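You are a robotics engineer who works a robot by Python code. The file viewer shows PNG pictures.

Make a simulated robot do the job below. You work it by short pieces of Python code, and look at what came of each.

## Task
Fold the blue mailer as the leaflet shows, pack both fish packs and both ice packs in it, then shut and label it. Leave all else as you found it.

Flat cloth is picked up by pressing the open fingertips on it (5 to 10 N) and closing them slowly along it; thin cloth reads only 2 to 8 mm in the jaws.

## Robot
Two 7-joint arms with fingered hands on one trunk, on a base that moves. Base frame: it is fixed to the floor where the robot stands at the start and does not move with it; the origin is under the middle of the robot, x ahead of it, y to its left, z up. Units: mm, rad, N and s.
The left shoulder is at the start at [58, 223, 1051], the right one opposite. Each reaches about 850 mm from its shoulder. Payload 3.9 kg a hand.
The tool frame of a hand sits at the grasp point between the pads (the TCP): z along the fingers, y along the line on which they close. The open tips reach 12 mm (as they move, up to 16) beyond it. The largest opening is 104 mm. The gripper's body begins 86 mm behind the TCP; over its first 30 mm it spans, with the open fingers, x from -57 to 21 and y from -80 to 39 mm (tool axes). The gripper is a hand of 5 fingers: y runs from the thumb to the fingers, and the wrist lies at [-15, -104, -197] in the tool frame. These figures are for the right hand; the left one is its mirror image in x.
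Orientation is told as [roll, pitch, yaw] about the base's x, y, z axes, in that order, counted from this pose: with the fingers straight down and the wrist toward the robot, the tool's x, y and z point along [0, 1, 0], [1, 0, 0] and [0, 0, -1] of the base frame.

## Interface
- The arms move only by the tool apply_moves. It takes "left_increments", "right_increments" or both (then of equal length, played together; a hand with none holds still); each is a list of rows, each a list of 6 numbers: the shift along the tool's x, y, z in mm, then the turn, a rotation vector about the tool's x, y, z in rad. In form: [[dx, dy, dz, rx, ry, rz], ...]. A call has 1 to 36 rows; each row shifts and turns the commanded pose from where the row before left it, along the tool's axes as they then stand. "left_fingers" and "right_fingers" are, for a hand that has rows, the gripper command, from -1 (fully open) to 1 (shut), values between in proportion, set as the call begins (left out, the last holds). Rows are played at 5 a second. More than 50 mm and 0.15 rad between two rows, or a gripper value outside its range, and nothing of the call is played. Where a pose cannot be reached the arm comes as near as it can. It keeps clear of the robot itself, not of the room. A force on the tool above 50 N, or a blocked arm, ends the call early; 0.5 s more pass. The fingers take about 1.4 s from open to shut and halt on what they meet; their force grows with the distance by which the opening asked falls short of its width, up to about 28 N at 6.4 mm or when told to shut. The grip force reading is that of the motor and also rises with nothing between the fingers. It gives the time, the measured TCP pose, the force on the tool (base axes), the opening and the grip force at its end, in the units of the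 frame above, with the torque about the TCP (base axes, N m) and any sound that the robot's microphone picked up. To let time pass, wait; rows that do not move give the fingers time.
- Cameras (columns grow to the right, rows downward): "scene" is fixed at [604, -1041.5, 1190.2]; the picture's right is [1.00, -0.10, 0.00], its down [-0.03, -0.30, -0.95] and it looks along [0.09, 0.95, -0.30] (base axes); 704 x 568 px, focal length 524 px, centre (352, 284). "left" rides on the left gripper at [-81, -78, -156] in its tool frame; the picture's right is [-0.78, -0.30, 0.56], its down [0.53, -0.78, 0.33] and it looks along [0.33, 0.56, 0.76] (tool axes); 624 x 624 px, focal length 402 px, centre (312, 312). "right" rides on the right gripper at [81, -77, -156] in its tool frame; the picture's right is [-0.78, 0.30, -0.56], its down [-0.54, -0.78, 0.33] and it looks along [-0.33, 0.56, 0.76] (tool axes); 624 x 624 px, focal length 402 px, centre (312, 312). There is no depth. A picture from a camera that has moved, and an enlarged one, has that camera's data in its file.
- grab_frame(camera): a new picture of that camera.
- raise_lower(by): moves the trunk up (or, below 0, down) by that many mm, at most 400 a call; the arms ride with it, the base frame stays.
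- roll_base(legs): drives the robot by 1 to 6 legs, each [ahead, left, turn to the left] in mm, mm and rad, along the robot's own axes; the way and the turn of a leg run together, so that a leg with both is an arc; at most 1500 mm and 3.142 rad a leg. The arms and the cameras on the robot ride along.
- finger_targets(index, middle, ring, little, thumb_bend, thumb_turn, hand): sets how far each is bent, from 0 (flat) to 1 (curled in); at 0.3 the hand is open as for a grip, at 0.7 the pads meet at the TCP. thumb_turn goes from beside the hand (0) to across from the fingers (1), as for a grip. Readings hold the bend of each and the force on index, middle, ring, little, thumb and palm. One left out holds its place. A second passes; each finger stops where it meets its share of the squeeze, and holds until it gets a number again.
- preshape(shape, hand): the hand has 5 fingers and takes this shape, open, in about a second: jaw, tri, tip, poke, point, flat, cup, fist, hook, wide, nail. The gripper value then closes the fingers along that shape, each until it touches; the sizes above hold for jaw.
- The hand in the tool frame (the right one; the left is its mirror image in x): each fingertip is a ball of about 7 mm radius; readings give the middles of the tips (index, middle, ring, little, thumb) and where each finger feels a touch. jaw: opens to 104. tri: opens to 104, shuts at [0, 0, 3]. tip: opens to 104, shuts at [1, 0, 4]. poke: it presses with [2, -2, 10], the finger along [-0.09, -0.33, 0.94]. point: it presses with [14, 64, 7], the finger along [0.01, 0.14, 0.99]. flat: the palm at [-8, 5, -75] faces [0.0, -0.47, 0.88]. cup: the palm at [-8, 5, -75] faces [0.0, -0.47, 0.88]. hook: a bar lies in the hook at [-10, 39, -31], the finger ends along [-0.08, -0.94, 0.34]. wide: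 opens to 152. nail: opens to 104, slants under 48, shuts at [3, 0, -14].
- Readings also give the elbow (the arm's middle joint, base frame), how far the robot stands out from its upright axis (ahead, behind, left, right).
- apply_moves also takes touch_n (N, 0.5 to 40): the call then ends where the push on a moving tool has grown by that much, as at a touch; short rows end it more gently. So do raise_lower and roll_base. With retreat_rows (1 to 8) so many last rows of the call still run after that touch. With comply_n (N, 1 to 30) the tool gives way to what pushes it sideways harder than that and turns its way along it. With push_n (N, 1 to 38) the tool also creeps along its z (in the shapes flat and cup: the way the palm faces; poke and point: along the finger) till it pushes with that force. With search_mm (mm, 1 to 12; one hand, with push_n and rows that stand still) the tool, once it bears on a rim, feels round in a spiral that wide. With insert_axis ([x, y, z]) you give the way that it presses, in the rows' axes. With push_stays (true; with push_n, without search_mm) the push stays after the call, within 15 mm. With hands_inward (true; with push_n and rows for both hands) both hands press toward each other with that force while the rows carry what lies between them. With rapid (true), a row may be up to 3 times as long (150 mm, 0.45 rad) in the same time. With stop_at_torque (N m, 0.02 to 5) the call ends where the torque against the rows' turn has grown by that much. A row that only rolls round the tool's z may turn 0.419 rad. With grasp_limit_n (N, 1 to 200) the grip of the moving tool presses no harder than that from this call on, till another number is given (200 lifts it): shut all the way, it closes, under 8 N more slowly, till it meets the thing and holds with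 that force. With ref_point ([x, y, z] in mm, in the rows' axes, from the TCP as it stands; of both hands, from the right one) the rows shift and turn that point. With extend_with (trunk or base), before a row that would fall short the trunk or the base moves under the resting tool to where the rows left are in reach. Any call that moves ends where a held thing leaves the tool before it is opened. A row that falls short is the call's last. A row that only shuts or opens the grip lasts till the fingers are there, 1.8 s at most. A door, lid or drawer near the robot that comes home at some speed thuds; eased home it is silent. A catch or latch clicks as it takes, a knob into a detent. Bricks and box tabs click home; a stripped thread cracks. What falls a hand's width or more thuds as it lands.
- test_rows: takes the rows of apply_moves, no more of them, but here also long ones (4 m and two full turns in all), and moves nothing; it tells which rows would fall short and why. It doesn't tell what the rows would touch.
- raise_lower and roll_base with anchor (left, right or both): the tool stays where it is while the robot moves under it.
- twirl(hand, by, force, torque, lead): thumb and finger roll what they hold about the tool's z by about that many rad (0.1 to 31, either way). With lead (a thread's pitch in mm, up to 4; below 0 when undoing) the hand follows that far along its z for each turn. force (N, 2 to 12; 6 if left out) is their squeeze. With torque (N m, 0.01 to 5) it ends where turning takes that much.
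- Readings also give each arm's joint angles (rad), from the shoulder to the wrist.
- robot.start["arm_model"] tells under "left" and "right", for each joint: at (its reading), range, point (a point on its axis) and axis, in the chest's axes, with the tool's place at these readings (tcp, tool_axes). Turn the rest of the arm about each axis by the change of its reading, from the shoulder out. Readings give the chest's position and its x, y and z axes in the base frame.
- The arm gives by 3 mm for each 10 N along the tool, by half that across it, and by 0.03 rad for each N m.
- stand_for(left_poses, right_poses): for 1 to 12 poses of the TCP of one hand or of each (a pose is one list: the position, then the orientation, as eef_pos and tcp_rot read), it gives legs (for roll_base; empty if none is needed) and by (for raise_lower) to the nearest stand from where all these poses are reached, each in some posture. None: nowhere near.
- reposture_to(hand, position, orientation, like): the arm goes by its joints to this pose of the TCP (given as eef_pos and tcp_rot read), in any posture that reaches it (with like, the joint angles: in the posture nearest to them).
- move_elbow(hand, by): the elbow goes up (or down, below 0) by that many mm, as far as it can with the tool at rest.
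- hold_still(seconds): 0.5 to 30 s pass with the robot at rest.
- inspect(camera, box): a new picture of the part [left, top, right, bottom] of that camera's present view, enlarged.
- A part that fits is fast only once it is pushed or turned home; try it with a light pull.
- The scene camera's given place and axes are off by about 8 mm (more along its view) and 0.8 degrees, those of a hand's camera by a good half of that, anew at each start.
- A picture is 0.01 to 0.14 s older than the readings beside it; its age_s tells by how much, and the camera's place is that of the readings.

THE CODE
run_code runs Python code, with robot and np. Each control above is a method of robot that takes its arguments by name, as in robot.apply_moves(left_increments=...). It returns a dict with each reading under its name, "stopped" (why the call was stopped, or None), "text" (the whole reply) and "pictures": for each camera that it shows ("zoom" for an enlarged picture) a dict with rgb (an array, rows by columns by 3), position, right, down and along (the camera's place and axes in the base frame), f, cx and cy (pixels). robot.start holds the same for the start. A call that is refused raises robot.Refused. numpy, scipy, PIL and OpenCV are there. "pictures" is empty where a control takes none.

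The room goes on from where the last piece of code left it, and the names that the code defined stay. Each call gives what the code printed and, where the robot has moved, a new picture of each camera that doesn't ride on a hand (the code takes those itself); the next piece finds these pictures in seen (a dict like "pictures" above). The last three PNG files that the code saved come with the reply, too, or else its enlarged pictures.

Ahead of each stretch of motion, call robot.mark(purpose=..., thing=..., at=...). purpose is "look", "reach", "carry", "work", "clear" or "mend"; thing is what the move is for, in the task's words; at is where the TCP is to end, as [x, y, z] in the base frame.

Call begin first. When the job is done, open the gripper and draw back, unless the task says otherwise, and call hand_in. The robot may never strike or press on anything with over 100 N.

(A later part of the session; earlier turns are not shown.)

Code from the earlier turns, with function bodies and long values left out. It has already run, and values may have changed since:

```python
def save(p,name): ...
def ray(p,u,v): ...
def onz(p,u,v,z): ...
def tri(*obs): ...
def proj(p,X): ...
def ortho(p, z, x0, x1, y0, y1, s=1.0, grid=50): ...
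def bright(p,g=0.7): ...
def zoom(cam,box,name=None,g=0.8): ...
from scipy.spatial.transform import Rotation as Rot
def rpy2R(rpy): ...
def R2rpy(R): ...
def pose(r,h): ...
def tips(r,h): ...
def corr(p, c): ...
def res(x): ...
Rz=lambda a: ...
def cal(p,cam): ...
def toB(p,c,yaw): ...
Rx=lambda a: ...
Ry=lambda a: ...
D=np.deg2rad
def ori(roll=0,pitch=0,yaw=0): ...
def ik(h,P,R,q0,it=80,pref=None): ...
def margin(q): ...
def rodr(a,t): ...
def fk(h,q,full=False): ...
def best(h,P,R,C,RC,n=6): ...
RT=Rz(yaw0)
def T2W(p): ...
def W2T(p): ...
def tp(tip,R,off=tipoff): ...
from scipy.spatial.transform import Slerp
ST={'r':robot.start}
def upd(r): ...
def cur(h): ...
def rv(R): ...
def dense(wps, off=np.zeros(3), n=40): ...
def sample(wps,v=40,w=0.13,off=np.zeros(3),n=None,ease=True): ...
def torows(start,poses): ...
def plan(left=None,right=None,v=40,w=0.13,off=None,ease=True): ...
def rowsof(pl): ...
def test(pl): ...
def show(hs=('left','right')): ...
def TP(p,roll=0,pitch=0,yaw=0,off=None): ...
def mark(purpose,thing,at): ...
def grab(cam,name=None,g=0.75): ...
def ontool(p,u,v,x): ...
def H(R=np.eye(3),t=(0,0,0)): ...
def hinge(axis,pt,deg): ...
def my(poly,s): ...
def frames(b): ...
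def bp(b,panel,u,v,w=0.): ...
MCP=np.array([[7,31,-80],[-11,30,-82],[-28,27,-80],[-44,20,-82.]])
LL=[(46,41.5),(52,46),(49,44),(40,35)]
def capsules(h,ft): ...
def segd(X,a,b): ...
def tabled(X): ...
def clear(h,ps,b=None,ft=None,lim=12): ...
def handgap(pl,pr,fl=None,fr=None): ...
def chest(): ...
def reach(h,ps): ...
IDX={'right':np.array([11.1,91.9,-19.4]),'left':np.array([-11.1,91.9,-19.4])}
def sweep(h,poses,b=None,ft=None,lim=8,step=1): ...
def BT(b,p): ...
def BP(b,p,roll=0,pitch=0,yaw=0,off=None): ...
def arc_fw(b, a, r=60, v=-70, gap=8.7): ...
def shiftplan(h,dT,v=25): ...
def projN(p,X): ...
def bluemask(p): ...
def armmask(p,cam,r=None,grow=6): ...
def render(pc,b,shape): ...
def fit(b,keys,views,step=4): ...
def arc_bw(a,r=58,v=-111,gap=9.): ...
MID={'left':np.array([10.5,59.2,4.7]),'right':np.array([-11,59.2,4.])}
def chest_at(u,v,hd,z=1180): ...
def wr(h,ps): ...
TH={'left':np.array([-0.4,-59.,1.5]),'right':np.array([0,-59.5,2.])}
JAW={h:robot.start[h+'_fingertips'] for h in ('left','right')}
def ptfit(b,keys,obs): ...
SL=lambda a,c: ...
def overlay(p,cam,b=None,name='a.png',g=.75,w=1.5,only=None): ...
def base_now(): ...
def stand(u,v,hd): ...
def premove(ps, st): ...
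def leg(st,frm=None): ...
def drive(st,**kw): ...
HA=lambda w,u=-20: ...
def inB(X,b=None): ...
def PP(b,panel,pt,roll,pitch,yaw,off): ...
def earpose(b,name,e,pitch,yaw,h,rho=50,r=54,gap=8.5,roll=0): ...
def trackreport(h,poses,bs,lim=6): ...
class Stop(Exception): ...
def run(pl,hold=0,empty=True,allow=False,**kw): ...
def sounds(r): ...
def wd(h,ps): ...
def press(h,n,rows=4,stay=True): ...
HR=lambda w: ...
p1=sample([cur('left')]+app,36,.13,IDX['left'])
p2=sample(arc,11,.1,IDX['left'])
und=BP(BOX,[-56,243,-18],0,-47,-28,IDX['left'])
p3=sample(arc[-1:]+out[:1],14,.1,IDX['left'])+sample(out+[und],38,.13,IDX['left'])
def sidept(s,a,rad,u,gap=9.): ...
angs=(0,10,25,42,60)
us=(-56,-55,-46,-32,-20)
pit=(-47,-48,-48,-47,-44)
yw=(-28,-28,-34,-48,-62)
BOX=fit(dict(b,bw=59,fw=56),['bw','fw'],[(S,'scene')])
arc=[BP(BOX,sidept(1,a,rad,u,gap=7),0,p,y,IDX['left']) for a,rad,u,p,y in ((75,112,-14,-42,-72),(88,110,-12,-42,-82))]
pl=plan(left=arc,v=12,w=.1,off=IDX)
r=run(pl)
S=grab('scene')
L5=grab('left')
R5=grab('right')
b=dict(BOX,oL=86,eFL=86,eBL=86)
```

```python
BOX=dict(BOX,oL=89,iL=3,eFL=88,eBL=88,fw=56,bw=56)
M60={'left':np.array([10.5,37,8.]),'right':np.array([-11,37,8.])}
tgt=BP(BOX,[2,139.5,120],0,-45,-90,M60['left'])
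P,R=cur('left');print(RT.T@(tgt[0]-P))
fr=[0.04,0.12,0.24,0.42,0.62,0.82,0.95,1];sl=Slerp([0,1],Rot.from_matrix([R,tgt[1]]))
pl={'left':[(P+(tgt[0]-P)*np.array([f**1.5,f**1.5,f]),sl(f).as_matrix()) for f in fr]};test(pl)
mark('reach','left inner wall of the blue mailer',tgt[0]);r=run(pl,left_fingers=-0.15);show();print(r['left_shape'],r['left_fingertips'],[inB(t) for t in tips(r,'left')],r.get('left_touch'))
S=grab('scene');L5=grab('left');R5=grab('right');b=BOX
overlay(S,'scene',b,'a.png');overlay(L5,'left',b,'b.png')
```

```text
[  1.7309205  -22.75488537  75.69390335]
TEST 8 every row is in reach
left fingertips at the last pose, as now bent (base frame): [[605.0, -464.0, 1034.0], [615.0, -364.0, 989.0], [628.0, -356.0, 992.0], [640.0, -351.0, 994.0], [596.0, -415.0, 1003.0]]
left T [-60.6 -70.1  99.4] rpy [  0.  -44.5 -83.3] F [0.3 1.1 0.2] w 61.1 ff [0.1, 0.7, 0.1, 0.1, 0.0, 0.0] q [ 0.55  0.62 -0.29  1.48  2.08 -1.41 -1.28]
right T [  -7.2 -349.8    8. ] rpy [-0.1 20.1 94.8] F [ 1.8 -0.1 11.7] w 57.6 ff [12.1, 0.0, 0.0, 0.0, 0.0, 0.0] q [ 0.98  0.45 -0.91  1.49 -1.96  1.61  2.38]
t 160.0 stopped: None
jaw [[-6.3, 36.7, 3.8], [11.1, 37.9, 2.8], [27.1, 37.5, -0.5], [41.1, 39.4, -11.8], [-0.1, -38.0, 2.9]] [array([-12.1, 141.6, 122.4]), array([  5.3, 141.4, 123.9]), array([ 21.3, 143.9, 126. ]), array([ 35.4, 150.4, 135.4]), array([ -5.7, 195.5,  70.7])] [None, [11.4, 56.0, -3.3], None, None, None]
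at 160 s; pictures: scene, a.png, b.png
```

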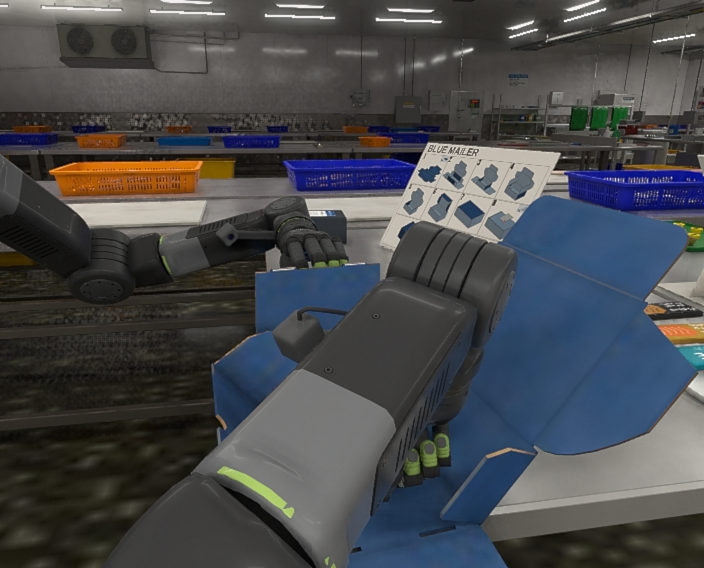

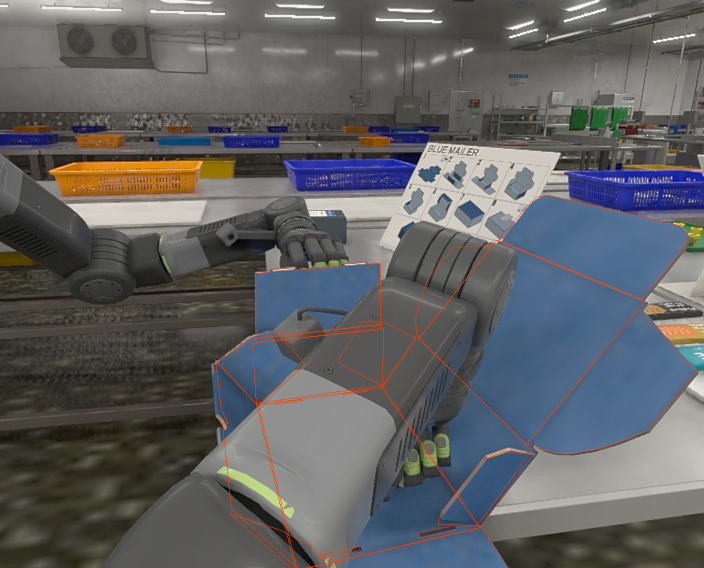

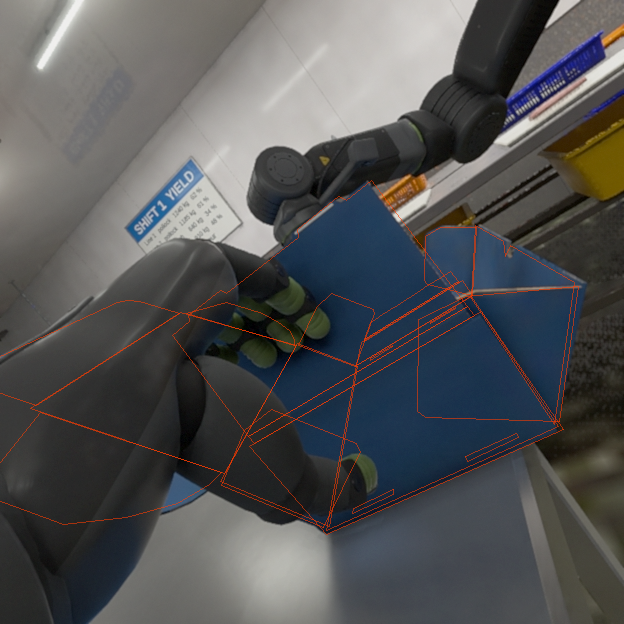

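```python
M60={'left':np.array([11,37.3,3.3]),'right':np.array([-11,37.3,3.3])}
def inner(b,n,phi,l,pitch,off,gap=8.5,u=5,yaw=None):
    s=1 if n=='L' else -1
    return PP(dict(b,**{'o'+n:90,'i'+n:phi}),'i'+n,(u,s*(212+l),-gap),0,pitch,-90*s if yaw is None else yaw,off)
phis=(12,30,48,62)
arc=[inner(BOX,'L',p,l,pt,M60['left'],g) for p,l,pt,g in zip(phis,(41,40,39,38),(-45,-44,-42,-40),(11,10,9,8))]
for ps,p in zip(arc,phis): print(inB(ps[0]+ps[1]@M60['left']),inB(ps[0]+ps[1]@np.array([0,-38,3])),clear('left',ps,dict(BOX,oL=90,iL=p),lim=8),handgap(ps,cur('right')))
pl=plan(left=arc,v=7,w=.1,off=M60);test(pl)
mark('work','left inner wall of the blue mailer',arc[-1][0]);r=run(pl,hold=2);show();print(r.get('left_mean force'),[inB(t) for t in tips(r,'left')],r.get('left_touch'))
S=grab('scene');L5=grab('left');R5=grab('right');b=dict(BOX,oL=90,iL=60,eFL=100,eBL=100)
overlay(S,'scene',b,'a.png');overlay(L5,'left',b,'b.png');overlay(R5,'right',b,'c.png')
```

```text
[  5.  129.7 125.2] [ -6.  183.2  72.2] {'index3-iL': 2.5, 'middle3-iL': 2.8, 'ring3-iL': 5.7} (156.8, 'middle3', 'index1')
[  5.  116.1 122.6] [ -6.  170.5  70.5] {'index3-iL': 1.2, 'middle3-iL': 2.1, 'ring3-iL': 5.3} (143.7, 'middle3', 'index1')
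[  5.  104.3 116.1] [ -6.  160.5  65.9] {'index3-iL': 0.0, 'middle3-iL': 1.2, 'ring3-iL': 4.4} (130.2, 'middle3', 'index1')
[  5.   97.3 108.4] [ -6.  155.1  60.3] {'index3-iL': -0.9, 'middle3-iL': 0.3, 'ring3-iL': 3.5} (120.2, 'middle3', 'index1')
TEST 8 every row is in reach
left fingertips at the last pose, as now bent (base frame): [[622.0, -483.0, 962.0], [638.0, -480.0, 963.0], [654.0, -474.0, 965.0], [667.0, -466.0, 976.0], [616.0, -425.0, 914.0]]
left T [ -57.1 -113.6   88.3] rpy [ -0.3 -40.4 -82.9] F [-0.7  2.1  2.2] w 59.7 ff [3.6, 0.3, 0.0, 0.1, 0.0, 0.0] q [ 0.58  0.59 -0.39  1.54  1.98 -1.31 -1.2 ]
right T [  -9.  -350.5    8.3] rpy [-0.1 20.1 94.9] F [-0.2 -2.4  8.6] w 57.7 ff [8.9, 0.0, 0.0, 0.1, 0.1, 0.0] q [ 0.98  0.45 -0.91  1.48 -1.96  1.61  2.37]
t 162.5 stopped: None
[-0.22, 1.8, 3.17] [array([-13.6,  96.4, 109.2]), array([  4.1,  96.8, 108.8]), array([ 19.8,  98.6, 112.9]), array([ 33.8, 104.5, 122.7]), array([ -7.7, 153.9,  61.5])] [[-9.4, 38.5, 10.9], None, None, None, None]
at 163 s; pictures: scene, a.png, b.png, c.png
```

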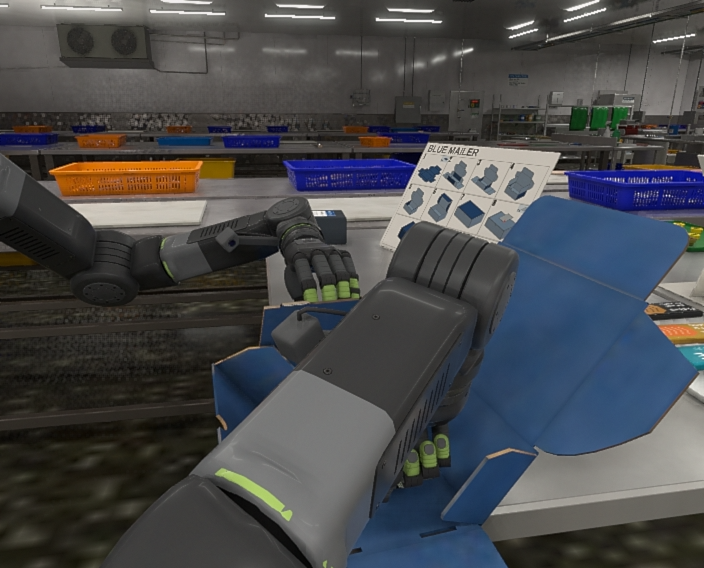

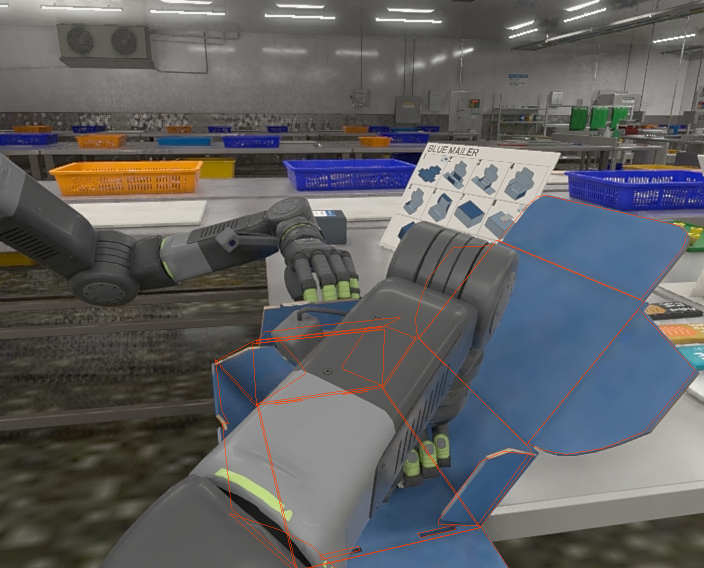

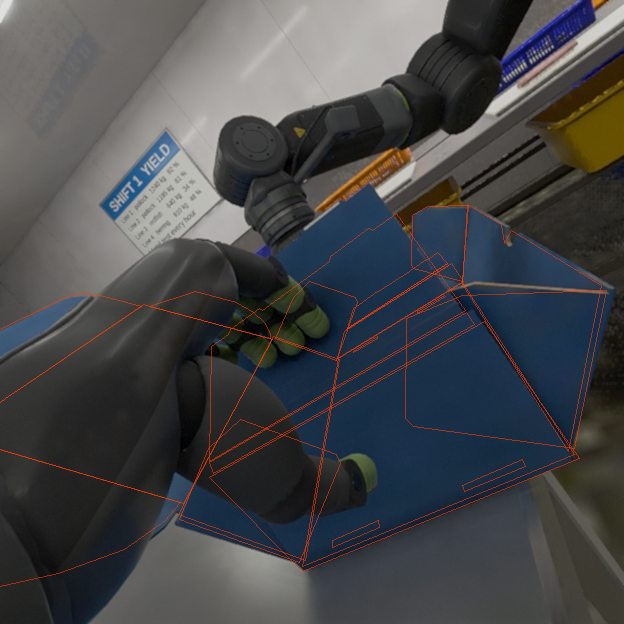

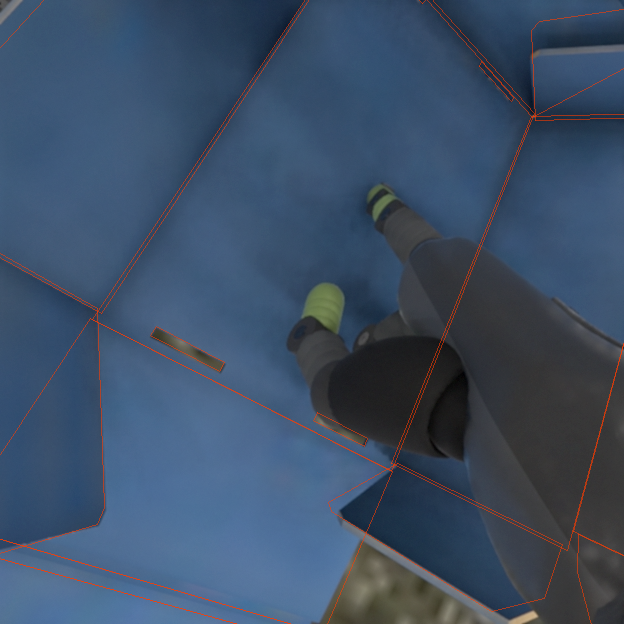

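```python
zL=zoom('left',[330,160,624,470],'a.png',.55);zS=zoom('scene',[200,270,400,430],'b.png',.7)
b=ptfit(b,['oL','iL','eBL'],[(L5,'left','iL',(-73.7,294.5,-1.5),(372,187)),(S,'scene','iL',(-73.7,294.5,1.5),(262,308)),(L5,'left','oL',(81,209,-1.5),(175,516)),(R5,'right','eBL',(87,199.5,1.5),(540,56))])
overlay(zL,'left',b,'c.png',.55)
```

```text
ptfit {'oL': 74.4, 'iL': 51.2, 'eBL': 113.8} [  1.   1.  -3. -12.  23.  -0. -10.  -1.]
at 163 s; pictures: a.png, b.png, c.png
```

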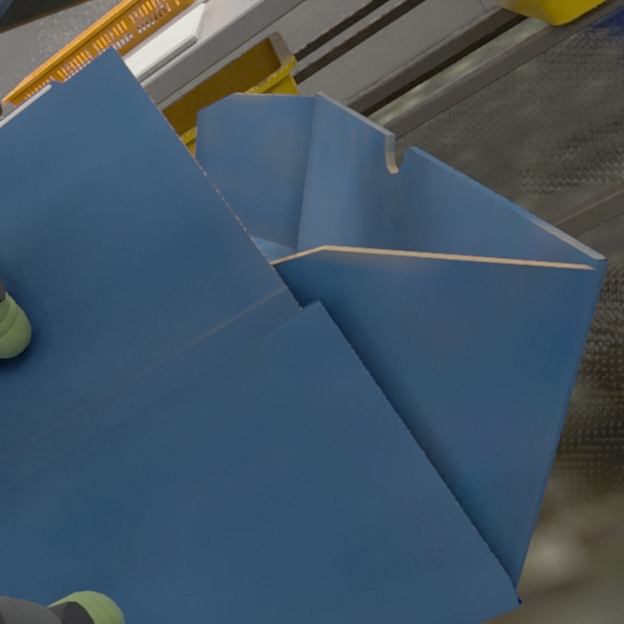

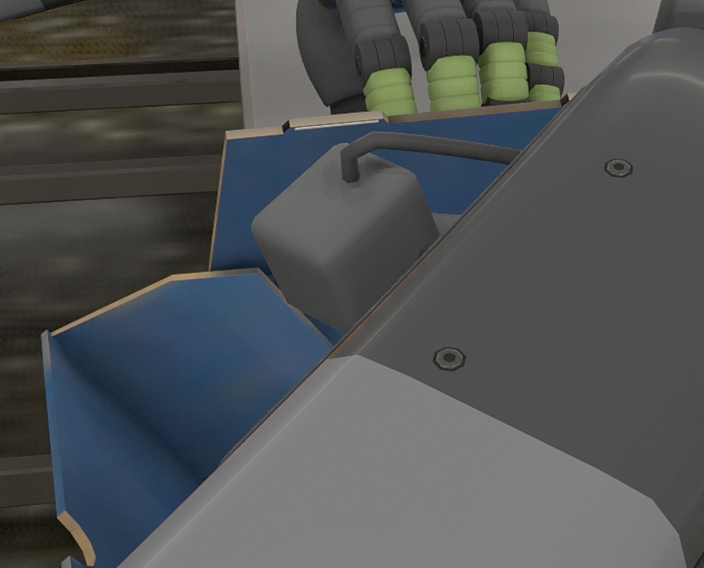

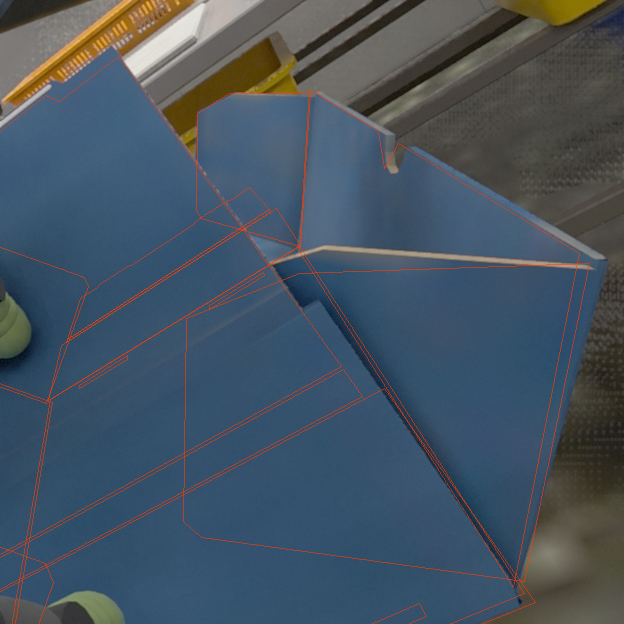

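```python
import inspect as _i
print(BOX)
show()
print(IDX,MID,M60,TH,JAW)
```

```text
{'u': -34.5, 'v': -238.6, 'yaw': 6.9, 'fw': 56, 'bw': 56, 'lid': -5.2, 'tk': 0, 'eFL': 88, 'eFR': 38.4, 'eBL': 88, 'eBR': 68.9, 'oL': 89, 'oR': -2, 'iL': 3, 'iR': -1, 'dL': 0, 'dR': 0}
left T [ -57.1 -113.6   88.3] rpy [ -0.3 -40.4 -82.9] F [-0.7  2.1  2.2] w 59.7 ff [3.6, 0.3, 0.0, 0.1, 0.0, 0.0] q [ 0.58  0.59 -0.39  1.54  1.98 -1.31 -1.2 ]
right T [  -9.  -350.5    8.3] rpy [-0.1 20.1 94.9] F [-0.2 -2.4  8.6] w 57.7 ff [8.9, 0.0, 0.0, 0.1, 0.1, 0.0] q [ 0.98  0.45 -0.91  1.48 -1.96  1.61  2.37]
t 162.5 stopped: None
{'right': array([ 12. ,  95.7, -25.3]), 'left': array([-11.7,  96.1, -25. ])} {'left': array([10.5, 59.2,  4.7]), 'right': array([-11. ,  59.2,   4. ])} {'left': array([11. , 37.3,  3.3]), 'right': array([-11. ,  37.3,   3.3])} {'left': array([ -0.4, -59. ,   1.5]), 'right': array([  0. , -59.5,   2. ])} {'left': [[-5.8, 58.5, 2.0], [10.5, 59.2, 4.7], [28.1, 59.9, 0.0], [43.2, 56.6, -18.9], [-0.4, -58.3, 1.0]], 'right': [[6.4, 57.6, 2.7], [-11.5, 59.0, 3.6], [-28.1, 58.9, -0.6], [-43.3, 57.3, -19.4], [-0.2, -59.6, 2.4]]}
at 163 s; pictures: none, as the robot has not moved
```

```python
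import dis
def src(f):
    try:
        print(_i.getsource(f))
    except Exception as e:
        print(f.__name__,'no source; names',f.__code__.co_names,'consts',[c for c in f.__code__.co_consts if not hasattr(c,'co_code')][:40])
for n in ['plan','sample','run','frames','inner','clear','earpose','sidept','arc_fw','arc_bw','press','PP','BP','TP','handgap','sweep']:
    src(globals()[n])
ps=grab('scene','s.png'); pL=grab('left','l.png'); pR=grab('right','r.png')
```

```text
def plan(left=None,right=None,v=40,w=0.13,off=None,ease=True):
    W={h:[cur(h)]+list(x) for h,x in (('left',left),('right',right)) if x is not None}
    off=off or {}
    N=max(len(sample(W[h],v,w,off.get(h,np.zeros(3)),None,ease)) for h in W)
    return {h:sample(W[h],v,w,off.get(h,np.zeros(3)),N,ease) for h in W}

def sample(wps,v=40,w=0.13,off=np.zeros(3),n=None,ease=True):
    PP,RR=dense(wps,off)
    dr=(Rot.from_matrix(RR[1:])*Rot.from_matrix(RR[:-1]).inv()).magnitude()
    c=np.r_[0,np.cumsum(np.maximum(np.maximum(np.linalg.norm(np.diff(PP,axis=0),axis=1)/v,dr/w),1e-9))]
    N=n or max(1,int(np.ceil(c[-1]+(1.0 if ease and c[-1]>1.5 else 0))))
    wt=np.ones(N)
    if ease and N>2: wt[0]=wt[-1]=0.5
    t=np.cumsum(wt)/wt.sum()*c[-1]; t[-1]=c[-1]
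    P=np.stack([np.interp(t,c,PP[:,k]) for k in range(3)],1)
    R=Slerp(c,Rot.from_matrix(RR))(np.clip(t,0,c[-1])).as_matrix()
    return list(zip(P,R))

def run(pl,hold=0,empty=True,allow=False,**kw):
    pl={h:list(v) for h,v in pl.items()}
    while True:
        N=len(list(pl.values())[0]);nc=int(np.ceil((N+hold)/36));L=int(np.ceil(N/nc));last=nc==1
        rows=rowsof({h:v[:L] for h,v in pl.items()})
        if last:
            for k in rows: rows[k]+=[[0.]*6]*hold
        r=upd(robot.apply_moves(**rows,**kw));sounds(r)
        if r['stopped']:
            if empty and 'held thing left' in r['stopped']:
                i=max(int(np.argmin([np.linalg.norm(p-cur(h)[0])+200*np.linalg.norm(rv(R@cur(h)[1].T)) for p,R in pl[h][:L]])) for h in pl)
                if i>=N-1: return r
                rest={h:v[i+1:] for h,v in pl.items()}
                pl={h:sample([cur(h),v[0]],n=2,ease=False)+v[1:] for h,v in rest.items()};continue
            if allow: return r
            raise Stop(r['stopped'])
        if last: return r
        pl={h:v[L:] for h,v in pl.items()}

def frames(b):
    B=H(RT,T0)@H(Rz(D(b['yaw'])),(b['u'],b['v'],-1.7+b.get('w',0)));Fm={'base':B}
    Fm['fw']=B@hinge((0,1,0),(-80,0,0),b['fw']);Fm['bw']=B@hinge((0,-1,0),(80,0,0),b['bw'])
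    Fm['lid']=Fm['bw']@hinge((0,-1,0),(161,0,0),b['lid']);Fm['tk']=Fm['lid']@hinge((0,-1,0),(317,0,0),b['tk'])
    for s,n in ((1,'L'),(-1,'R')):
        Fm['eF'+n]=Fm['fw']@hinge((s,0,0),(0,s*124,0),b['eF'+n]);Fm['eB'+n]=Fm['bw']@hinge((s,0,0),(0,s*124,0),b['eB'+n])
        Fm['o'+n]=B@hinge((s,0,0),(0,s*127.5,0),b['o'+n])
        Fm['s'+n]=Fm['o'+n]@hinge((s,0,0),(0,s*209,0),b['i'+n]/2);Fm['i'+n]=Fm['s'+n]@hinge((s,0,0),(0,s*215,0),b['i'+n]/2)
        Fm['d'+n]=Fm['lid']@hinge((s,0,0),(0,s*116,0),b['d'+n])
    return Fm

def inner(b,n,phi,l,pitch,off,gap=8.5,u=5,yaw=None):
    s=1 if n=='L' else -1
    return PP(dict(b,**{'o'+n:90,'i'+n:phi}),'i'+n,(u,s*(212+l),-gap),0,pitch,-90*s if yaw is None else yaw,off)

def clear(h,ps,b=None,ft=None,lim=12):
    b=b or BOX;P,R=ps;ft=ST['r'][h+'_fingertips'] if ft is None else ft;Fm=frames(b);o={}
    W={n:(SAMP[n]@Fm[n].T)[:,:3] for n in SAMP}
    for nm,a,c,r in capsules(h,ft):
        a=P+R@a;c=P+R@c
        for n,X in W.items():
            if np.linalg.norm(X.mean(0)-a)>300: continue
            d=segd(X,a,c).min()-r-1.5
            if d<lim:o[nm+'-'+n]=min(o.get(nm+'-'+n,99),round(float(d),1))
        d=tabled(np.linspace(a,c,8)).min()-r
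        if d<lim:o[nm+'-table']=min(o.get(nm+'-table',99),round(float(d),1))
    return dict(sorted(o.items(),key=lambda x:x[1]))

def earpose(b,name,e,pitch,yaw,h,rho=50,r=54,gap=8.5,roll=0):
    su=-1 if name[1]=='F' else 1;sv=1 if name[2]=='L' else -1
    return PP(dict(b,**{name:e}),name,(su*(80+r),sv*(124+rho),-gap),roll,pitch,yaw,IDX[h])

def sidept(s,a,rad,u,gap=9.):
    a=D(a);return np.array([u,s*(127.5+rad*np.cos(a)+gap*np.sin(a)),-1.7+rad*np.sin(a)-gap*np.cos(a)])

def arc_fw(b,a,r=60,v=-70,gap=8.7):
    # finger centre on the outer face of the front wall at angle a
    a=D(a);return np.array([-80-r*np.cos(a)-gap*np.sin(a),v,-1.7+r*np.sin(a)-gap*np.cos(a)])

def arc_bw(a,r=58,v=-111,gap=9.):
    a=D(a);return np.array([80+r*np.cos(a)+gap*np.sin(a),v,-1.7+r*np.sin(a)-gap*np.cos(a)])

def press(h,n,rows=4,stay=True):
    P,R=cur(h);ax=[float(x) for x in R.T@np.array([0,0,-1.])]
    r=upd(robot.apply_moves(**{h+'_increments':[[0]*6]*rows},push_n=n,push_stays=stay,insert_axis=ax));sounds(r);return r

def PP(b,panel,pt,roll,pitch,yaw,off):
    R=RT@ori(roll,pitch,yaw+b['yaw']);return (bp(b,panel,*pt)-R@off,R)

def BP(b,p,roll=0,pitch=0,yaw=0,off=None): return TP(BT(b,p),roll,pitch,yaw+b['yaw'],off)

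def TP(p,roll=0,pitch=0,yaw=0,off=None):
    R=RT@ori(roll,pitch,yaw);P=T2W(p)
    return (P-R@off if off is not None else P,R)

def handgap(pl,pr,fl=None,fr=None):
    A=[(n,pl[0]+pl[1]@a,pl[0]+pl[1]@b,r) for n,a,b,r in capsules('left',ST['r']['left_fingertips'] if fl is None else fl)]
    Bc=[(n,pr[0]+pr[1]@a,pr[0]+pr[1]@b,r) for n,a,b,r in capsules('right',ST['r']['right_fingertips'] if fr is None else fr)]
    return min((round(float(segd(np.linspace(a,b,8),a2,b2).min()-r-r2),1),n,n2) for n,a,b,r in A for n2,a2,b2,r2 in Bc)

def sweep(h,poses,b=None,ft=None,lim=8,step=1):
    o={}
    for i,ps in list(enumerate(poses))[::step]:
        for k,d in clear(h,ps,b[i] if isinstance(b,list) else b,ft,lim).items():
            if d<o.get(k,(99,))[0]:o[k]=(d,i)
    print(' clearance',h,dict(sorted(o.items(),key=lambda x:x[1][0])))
at 163 s; pictures: s.png, l.png, r.png
```

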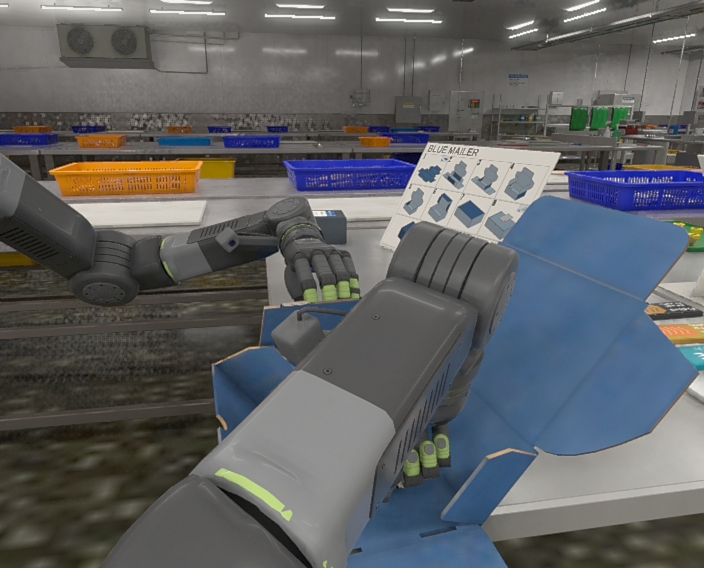

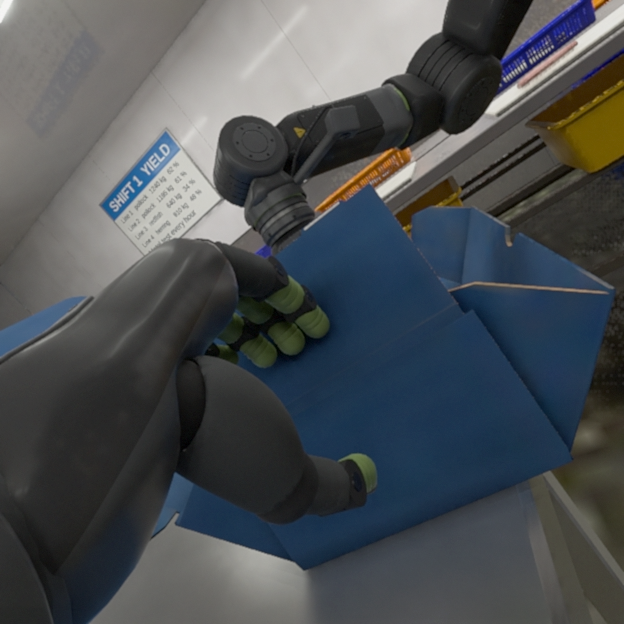

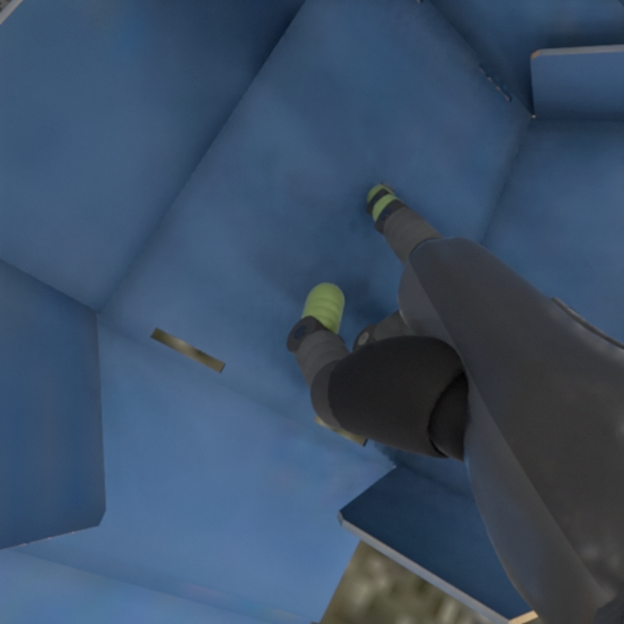

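```python
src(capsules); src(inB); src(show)
print(MCP,LL)
BOX.update(oL=92,iL=50,eFL=110,eBL=110)
overlay(pL,'left',BOX,'l.png'); overlay(pR,'right',BOX,'r.png'); overlay(ps,'scene',BOX,'s.png')
```

```text
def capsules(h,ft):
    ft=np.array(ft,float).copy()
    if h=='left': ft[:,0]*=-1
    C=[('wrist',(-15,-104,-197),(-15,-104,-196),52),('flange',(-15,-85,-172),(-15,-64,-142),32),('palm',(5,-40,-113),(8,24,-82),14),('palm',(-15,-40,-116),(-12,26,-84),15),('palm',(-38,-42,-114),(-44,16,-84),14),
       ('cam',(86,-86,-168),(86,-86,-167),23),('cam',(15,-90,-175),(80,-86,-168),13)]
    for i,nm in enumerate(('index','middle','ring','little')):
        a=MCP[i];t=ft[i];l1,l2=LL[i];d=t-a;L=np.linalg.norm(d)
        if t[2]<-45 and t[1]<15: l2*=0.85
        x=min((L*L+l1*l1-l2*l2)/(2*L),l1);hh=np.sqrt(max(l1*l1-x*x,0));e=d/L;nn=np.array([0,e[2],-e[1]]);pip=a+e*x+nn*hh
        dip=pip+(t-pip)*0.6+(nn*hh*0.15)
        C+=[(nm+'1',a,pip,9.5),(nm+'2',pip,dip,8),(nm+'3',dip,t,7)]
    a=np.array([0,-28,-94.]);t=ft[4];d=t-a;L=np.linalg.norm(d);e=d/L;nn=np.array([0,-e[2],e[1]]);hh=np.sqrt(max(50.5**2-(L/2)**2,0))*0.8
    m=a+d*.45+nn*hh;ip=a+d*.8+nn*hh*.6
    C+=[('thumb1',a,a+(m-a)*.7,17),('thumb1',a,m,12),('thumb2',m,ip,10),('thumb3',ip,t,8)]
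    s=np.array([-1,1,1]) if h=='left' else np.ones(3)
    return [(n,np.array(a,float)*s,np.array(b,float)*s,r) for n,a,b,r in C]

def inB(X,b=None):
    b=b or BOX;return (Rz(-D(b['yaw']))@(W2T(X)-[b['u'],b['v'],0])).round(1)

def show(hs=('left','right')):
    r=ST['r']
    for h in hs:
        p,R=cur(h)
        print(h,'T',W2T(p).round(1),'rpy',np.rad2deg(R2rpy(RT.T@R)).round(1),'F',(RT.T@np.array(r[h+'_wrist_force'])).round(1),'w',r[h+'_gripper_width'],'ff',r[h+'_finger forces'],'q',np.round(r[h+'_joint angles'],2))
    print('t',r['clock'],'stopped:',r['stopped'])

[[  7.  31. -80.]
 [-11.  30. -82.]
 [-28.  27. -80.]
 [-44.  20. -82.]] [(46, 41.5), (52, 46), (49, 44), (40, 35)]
at 163 s; pictures: l.png, r.png, s.png
```

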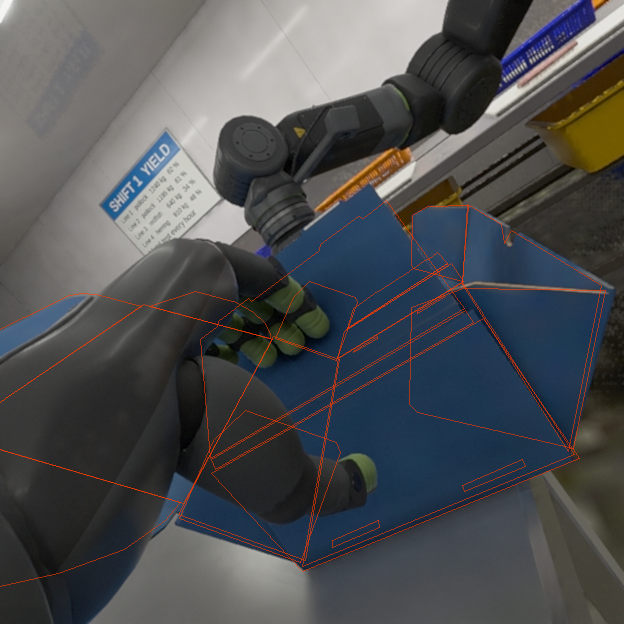

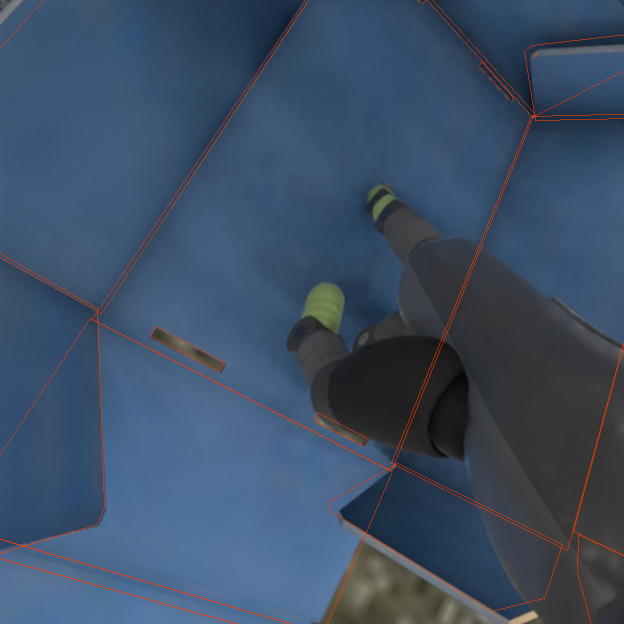

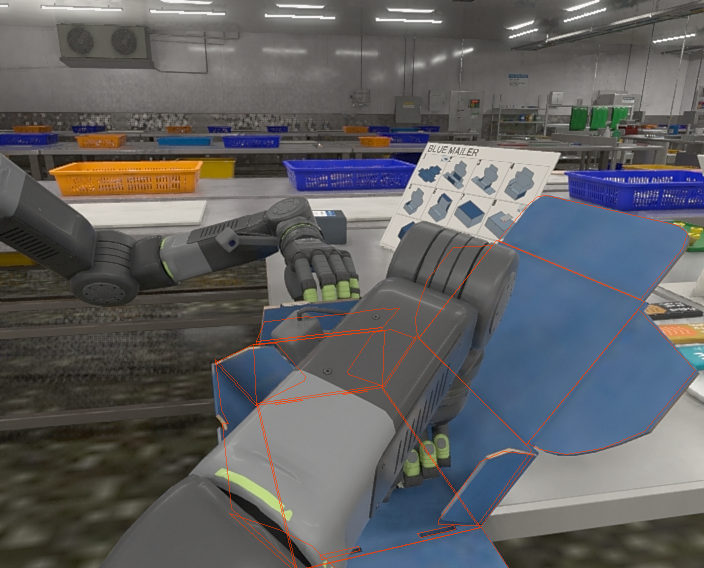

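```python
z1=zoom('left',[340,160,620,440],'z1.png',0.7)
z2=zoom('scene',[200,260,380,420],'z2.png',0.7)
z3=zoom('right',[400,0,624,224],'z3.png',0.7)
print(z1['rgb'].shape,z2['rgb'].shape,z3['rgb'].shape,z1['f'],z1['cx'],z1['cy'])
print([inB(t) for t in tips(ST['r'],'left')], inB(cal(pL,'left')['position']), inB(cal(ps,'scene')['position']))
```

```text
(624, 624, 3) (568, 704, 3) (624, 624, 3) 896.5 -62.4 338.7
[array([-13.6,  96.4, 109.2]), array([  4.1,  96.8, 108.8]), array([ 19.8,  98.6, 112.9]), array([ 33.8, 104.5, 122.7]), array([ -7.7, 153.9,  61.5])] [-83.9 287.6 160.7] [-129.2 -442.5  335.3]
at 163 s; pictures: z1.png, z2.png, z3.png
```

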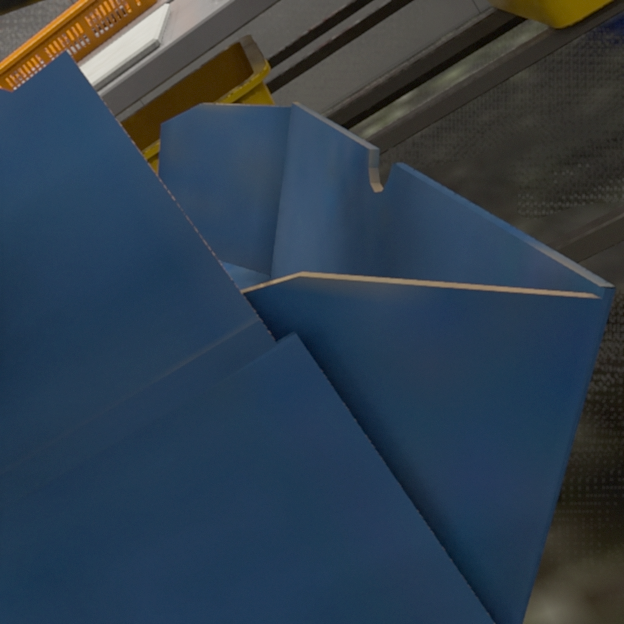

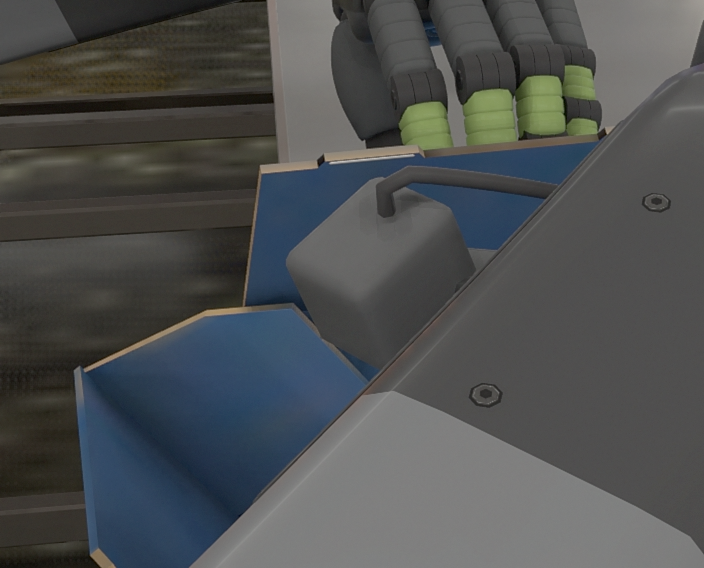

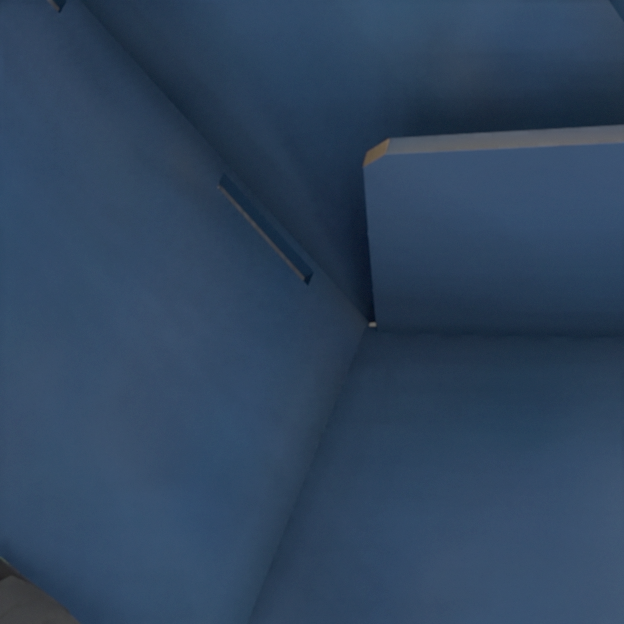

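```python
obs=[(z1,'left','iL',(-73.7,294.5,-1.5),(68,53)),(z1,'left','oL',(-81,209,-1.5),(296,333)),(z1,'left','eFL',(-155,176,0),(303,273)),(z1,'left','fw',(-160.5,124,0),(610,287)),
(pL,'left','oL',(-81,127.5,-1.5),(571,460)),(pL,'left','oL',(81,127.5,-1.5),(303,569)),
(z2,'scene','iL',(-73.7,294.5,0),(260,168)),(z2,'scene','eFL',(-155,176,0),(206,312)),(z2,'scene','eFL',(-143,199.5,0),(294,306)),(z2,'scene','fw',(-160.5,124,0),(79,368)),
(z3,'right','eFL',(-87,199.5,0),(388,146))]
b=ptfit(BOX,['oL','iL','eFL','fw'],obs)
b2=ptfit(BOX,['oL','iL','eFL','fw','u','v','yaw'],obs)
for bb in (b,b2):
    Fm=frames(bb)
    print([ (np.linalg.inv(Fm['iL'])@np.r_[t,1])[:3].round(1) for t in tips(ST['r'],'left')])
print(tri((cal(z1,'left'),68,53),(cal(z2,'scene'),260,168)), inB(tri((cal(z1,'left'),68,53),(cal(z2,'scene'),260,168))[0]))
print(inB(tri((cal(z1,'left'),303,273),(cal(z2,'scene'),206,312))[0]))
```

```text
ptfit {'oL': 102.2, 'iL': 23.5, 'eFL': 114.8, 'fw': 53.9} [   5.   -8.   10.   -1.   -7.   -2.    2.   -6.    9.   -2.   -0.    2.   -0.    0.    7.   -1.    0.    0.    1.   -4. -215. -238.]
ptfit {'oL': 101.8, 'iL': 24.2, 'eFL': 114.2, 'fw': 52.4, 'u': -33.1, 'v': -240.3, 'yaw': 6.4} [  -1.   -3.   -0.    3.   -6.   -3.    1.   -0.    2.   -1.   -3.   -1.    6.    1.    6.   -0.   -0.   -1.    3.    0. -206. -238.]
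[array([-13.6, 242.6,  -5.8]), array([  4.1, 242. ,  -5.9]), array([ 19.8, 244.3,  -9.7]), array([ 33.8, 248.8, -20.2]), array([ -7.7, 170.3, -24.6])]
[array([-15.7, 241.8,  -6.8]), array([  2.1, 241.1,  -7. ]), array([ 17.7, 243.3, -10.9]), array([ 31.7, 247.7, -21.6]), array([-10.2, 169.3, -25.2])]
(array([ 570. , -527.8, 1001.1]), [0.9, 0.9]) [-72.6  62.8 147.9]
[-87.5 103.3  86. ]
at 163 s; pictures: none, as the robot has not moved
```

```python
BOX.update({k:b2[k] for k in ('oL','iL','eFL')});BOX.update(eBL=113,fw=54,u=-34,v=-239.5,yaw=6.7)
def shiftB(h,d,v=10):
    return shiftplan(h,Rz(D(BOX['yaw']))@np.array(d,float),v=v)
def tipsB(h): return [inB(t).tolist() for t in tips(ST['r'],h)]
pl=shiftB('left',(0,1.5,-10),v=3)
mark('work','left inner wall of the mailer',pl['left'][-1][0])
run(pl);show();print(tipsB('left'))
pL=grab('left');overlay(pL,'left',BOX,'l.png',only=['oL','iL','eFL','fw'])
z1=zoom('left',[340,160,620,440],'z1.png',0.7)
z2=zoom('scene',[200,260,380,420],'z2.png',0.7)
```

```text
left T [ -57.5 -111.8   78.8] rpy [ -0.3 -40.4 -82.9] F [-1.   2.   2.5] w 59.8 ff [2.2, 1.5, 0.1, 0.1, 0.0, 0.0] q [ 0.56  0.59 -0.39  1.52  1.98 -1.31 -1.23]
right T [  -8.4 -350.8    8.1] rpy [-0.1 20.1 94.8] F [ 0.7 -2.4  8.1] w 58.8 ff [8.8, 0.1, 0.1, 0.0, 0.0, 0.0] q [ 0.98  0.45 -0.91  1.48 -1.96  1.61  2.37]
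t 164.1 stopped: None
[[-13.4, 99.4, 99.2], [3.2, 99.6, 99.3], [18.9, 101.5, 103.4], [32.9, 107.4, 113.2], [-8.7, 156.7, 52.0]]
at 164 s; pictures: scene, l.png, z1.png, z2.png
```

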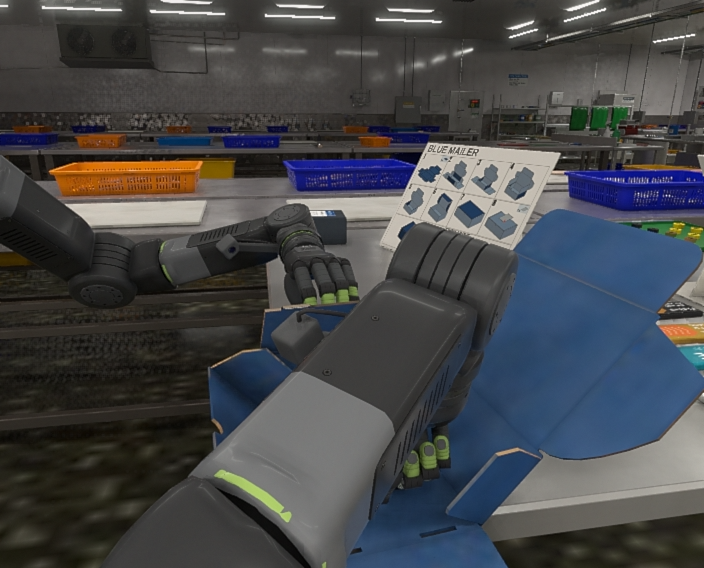

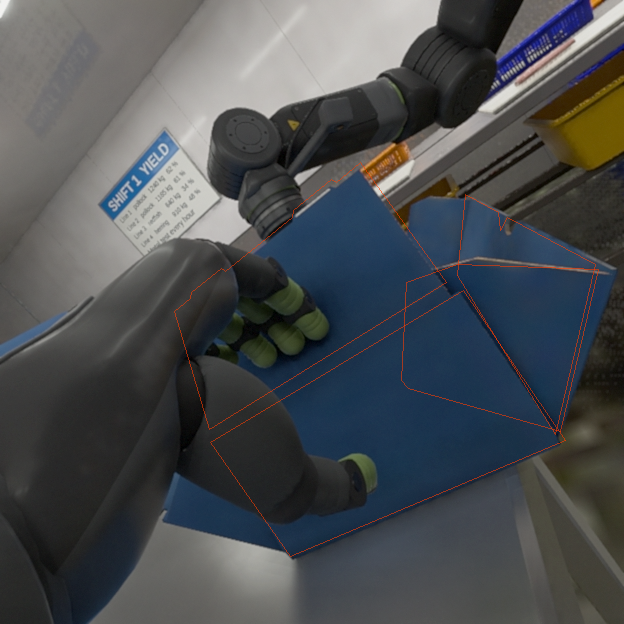

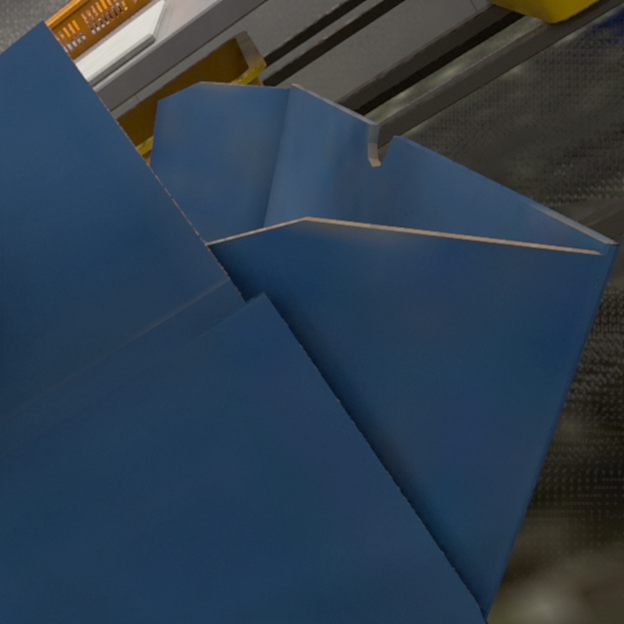

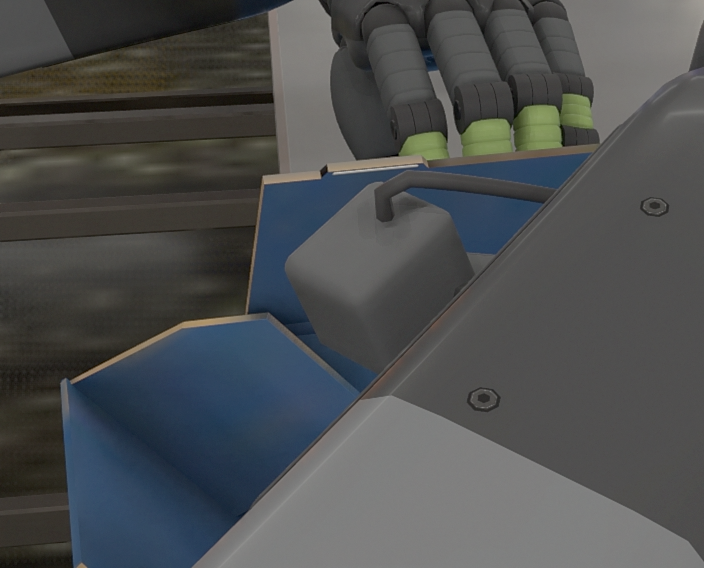

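```python
obs=[(z1,'left','iL',(-73.7,294.5,-1.5),(45,19)),(z1,'left','oL',(-81,209,-1.5),(264,293)),(z1,'left','eFL',(-155,176,0),(306,219)),(z1,'left','fw',(-160.5,124,0),(613,245)),
(z2,'scene','iL',(-73.7,294.5,0),(263,180)),(z2,'scene','eFL',(-155,176,0),(183,324)),(z2,'scene','eFL',(-143,199.5,0),(270,316)),(z2,'scene','fw',(-160.5,124,0),(65,381))]
b=ptfit(BOX,['oL','iL','eFL','fw'],obs)
BOX.update(b);BOX['eBL']=b['eFL']
b=fit(BOX,['bw'],[(seen['scene'],'scene')]);BOX.update(b)
def inner2(b,n,o,phi,l,pitch,off,gap=7.5,u=3,yaw=None,roll=0):
    s=1 if n=='L' else -1
    return PP(dict(b,**{'o'+n:o,'i'+n:phi}),'i'+n,(u,s*(212+l),-gap),roll,pitch,-90*s if yaw is None else yaw,off)
def midtip(h,wid):
    return np.array([11. if h=='left' else -11., wid/2+7.3, 3.8])
print(ST['r']['left_fingertips'])
o80=midtip('left',82)
wps=[inner2(BOX,'L',94,24,68,-40,o80),inner2(BOX,'L',93,36,67,-38,o80),inner2(BOX,'L',92,50,65,-35,o80)]
for w_ in wps: print(inB(w_[0]+w_[1]@o80),inB(w_[0]+w_[1]@np.array([0,-48,2])),wd('left',w_))
pl=plan(left=wps,v=9);test(pl)
```

```text
ptfit {'oL': 100.8, 'iL': 28.5, 'eFL': 118.5, 'fw': 49.3} [  9.  -3.  13.  -1.  -1.  -9.   8. -10.   1.  -0.   7.  -1.  -1.   1.   2.  -4.]
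fit {'bw': 51.6} 4469
[[-5.1, 36.2, 4.1], [11.5, 36.2, 3.8], [27.1, 37.5, -0.5], [41.1, 39.4, -11.8], [-0.1, -38.0, 2.9]]
[  3.   96.3 146.3] [ -8.  171.2  85.8] 473
[  3.   86.6 139.7] [ -8.  163.6  81.9] 470
[  3.   77.7 129.2] [ -8.  157.6  75.4] 468
TEST 8 every row is in reach
left fingertips at the last pose, as now bent (base frame): [[625.0, -493.0, 974.0], [641.0, -490.0, 974.0], [656.0, -485.0, 978.0], [670.0, -478.0, 989.0], [618.0, -431.0, 932.0]]
at 164 s; pictures: scene
```

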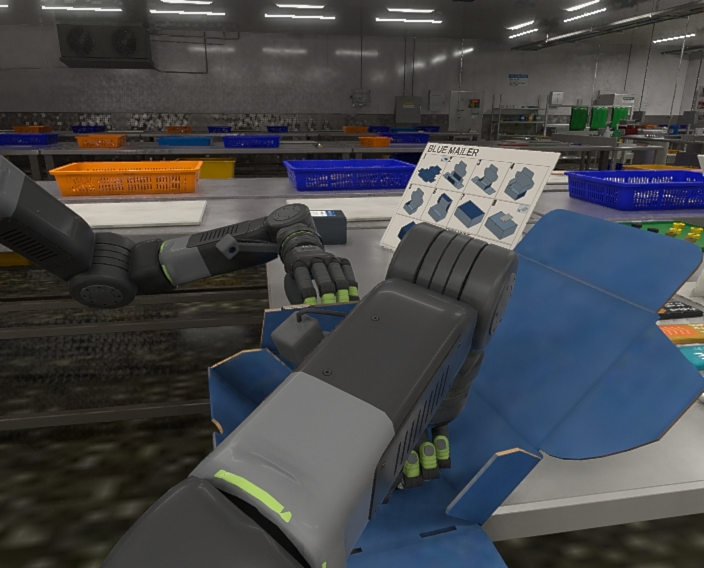

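```python
mark('work','left inner wall of the mailer',pl['left'][-1][0])
run(pl,left_fingers=-0.575);show();print(tipsB('left'))
pL=grab('left');ps=grab('scene');b=dict(BOX,oL=92,iL=50,eFL=110)
overlay(pL,'left',b,'l.png',only=['oL','iL','eFL','fw','base'])
z2=zoom('scene',[200,260,380,420]);overlay(z2,'scene',b,'z2.png',only=['oL','iL','eFL','fw'])
```

```text
left T [ -54.7 -121.2  104.3] rpy [  0.1 -35.2 -83. ] F [-1.7  1.1  1.3] w 84.0 ff [2.2, 0.0, 0.0, 0.0, 0.0, 0.1] q [ 0.64  0.6  -0.43  1.61  1.9  -1.3  -1.08]
right T [  -8.7 -347.     7.6] rpy [-0.1 19.4 94.7] F [ 0.4  1.5 12.1] w 55.5 ff [12.9, 0.0, 0.0, 0.0, 0.0, 0.0] q [ 0.98  0.45 -0.91  1.49 -1.96  1.61  2.37]
t 166.2 stopped: None
[[-12.6, 77.0, 129.0], [4.4, 78.4, 130.1], [20.3, 80.7, 132.5], [36.3, 88.9, 145.1], [-6.7, 158.3, 74.2]]
at 166 s; pictures: scene, l.png, z2.png
```

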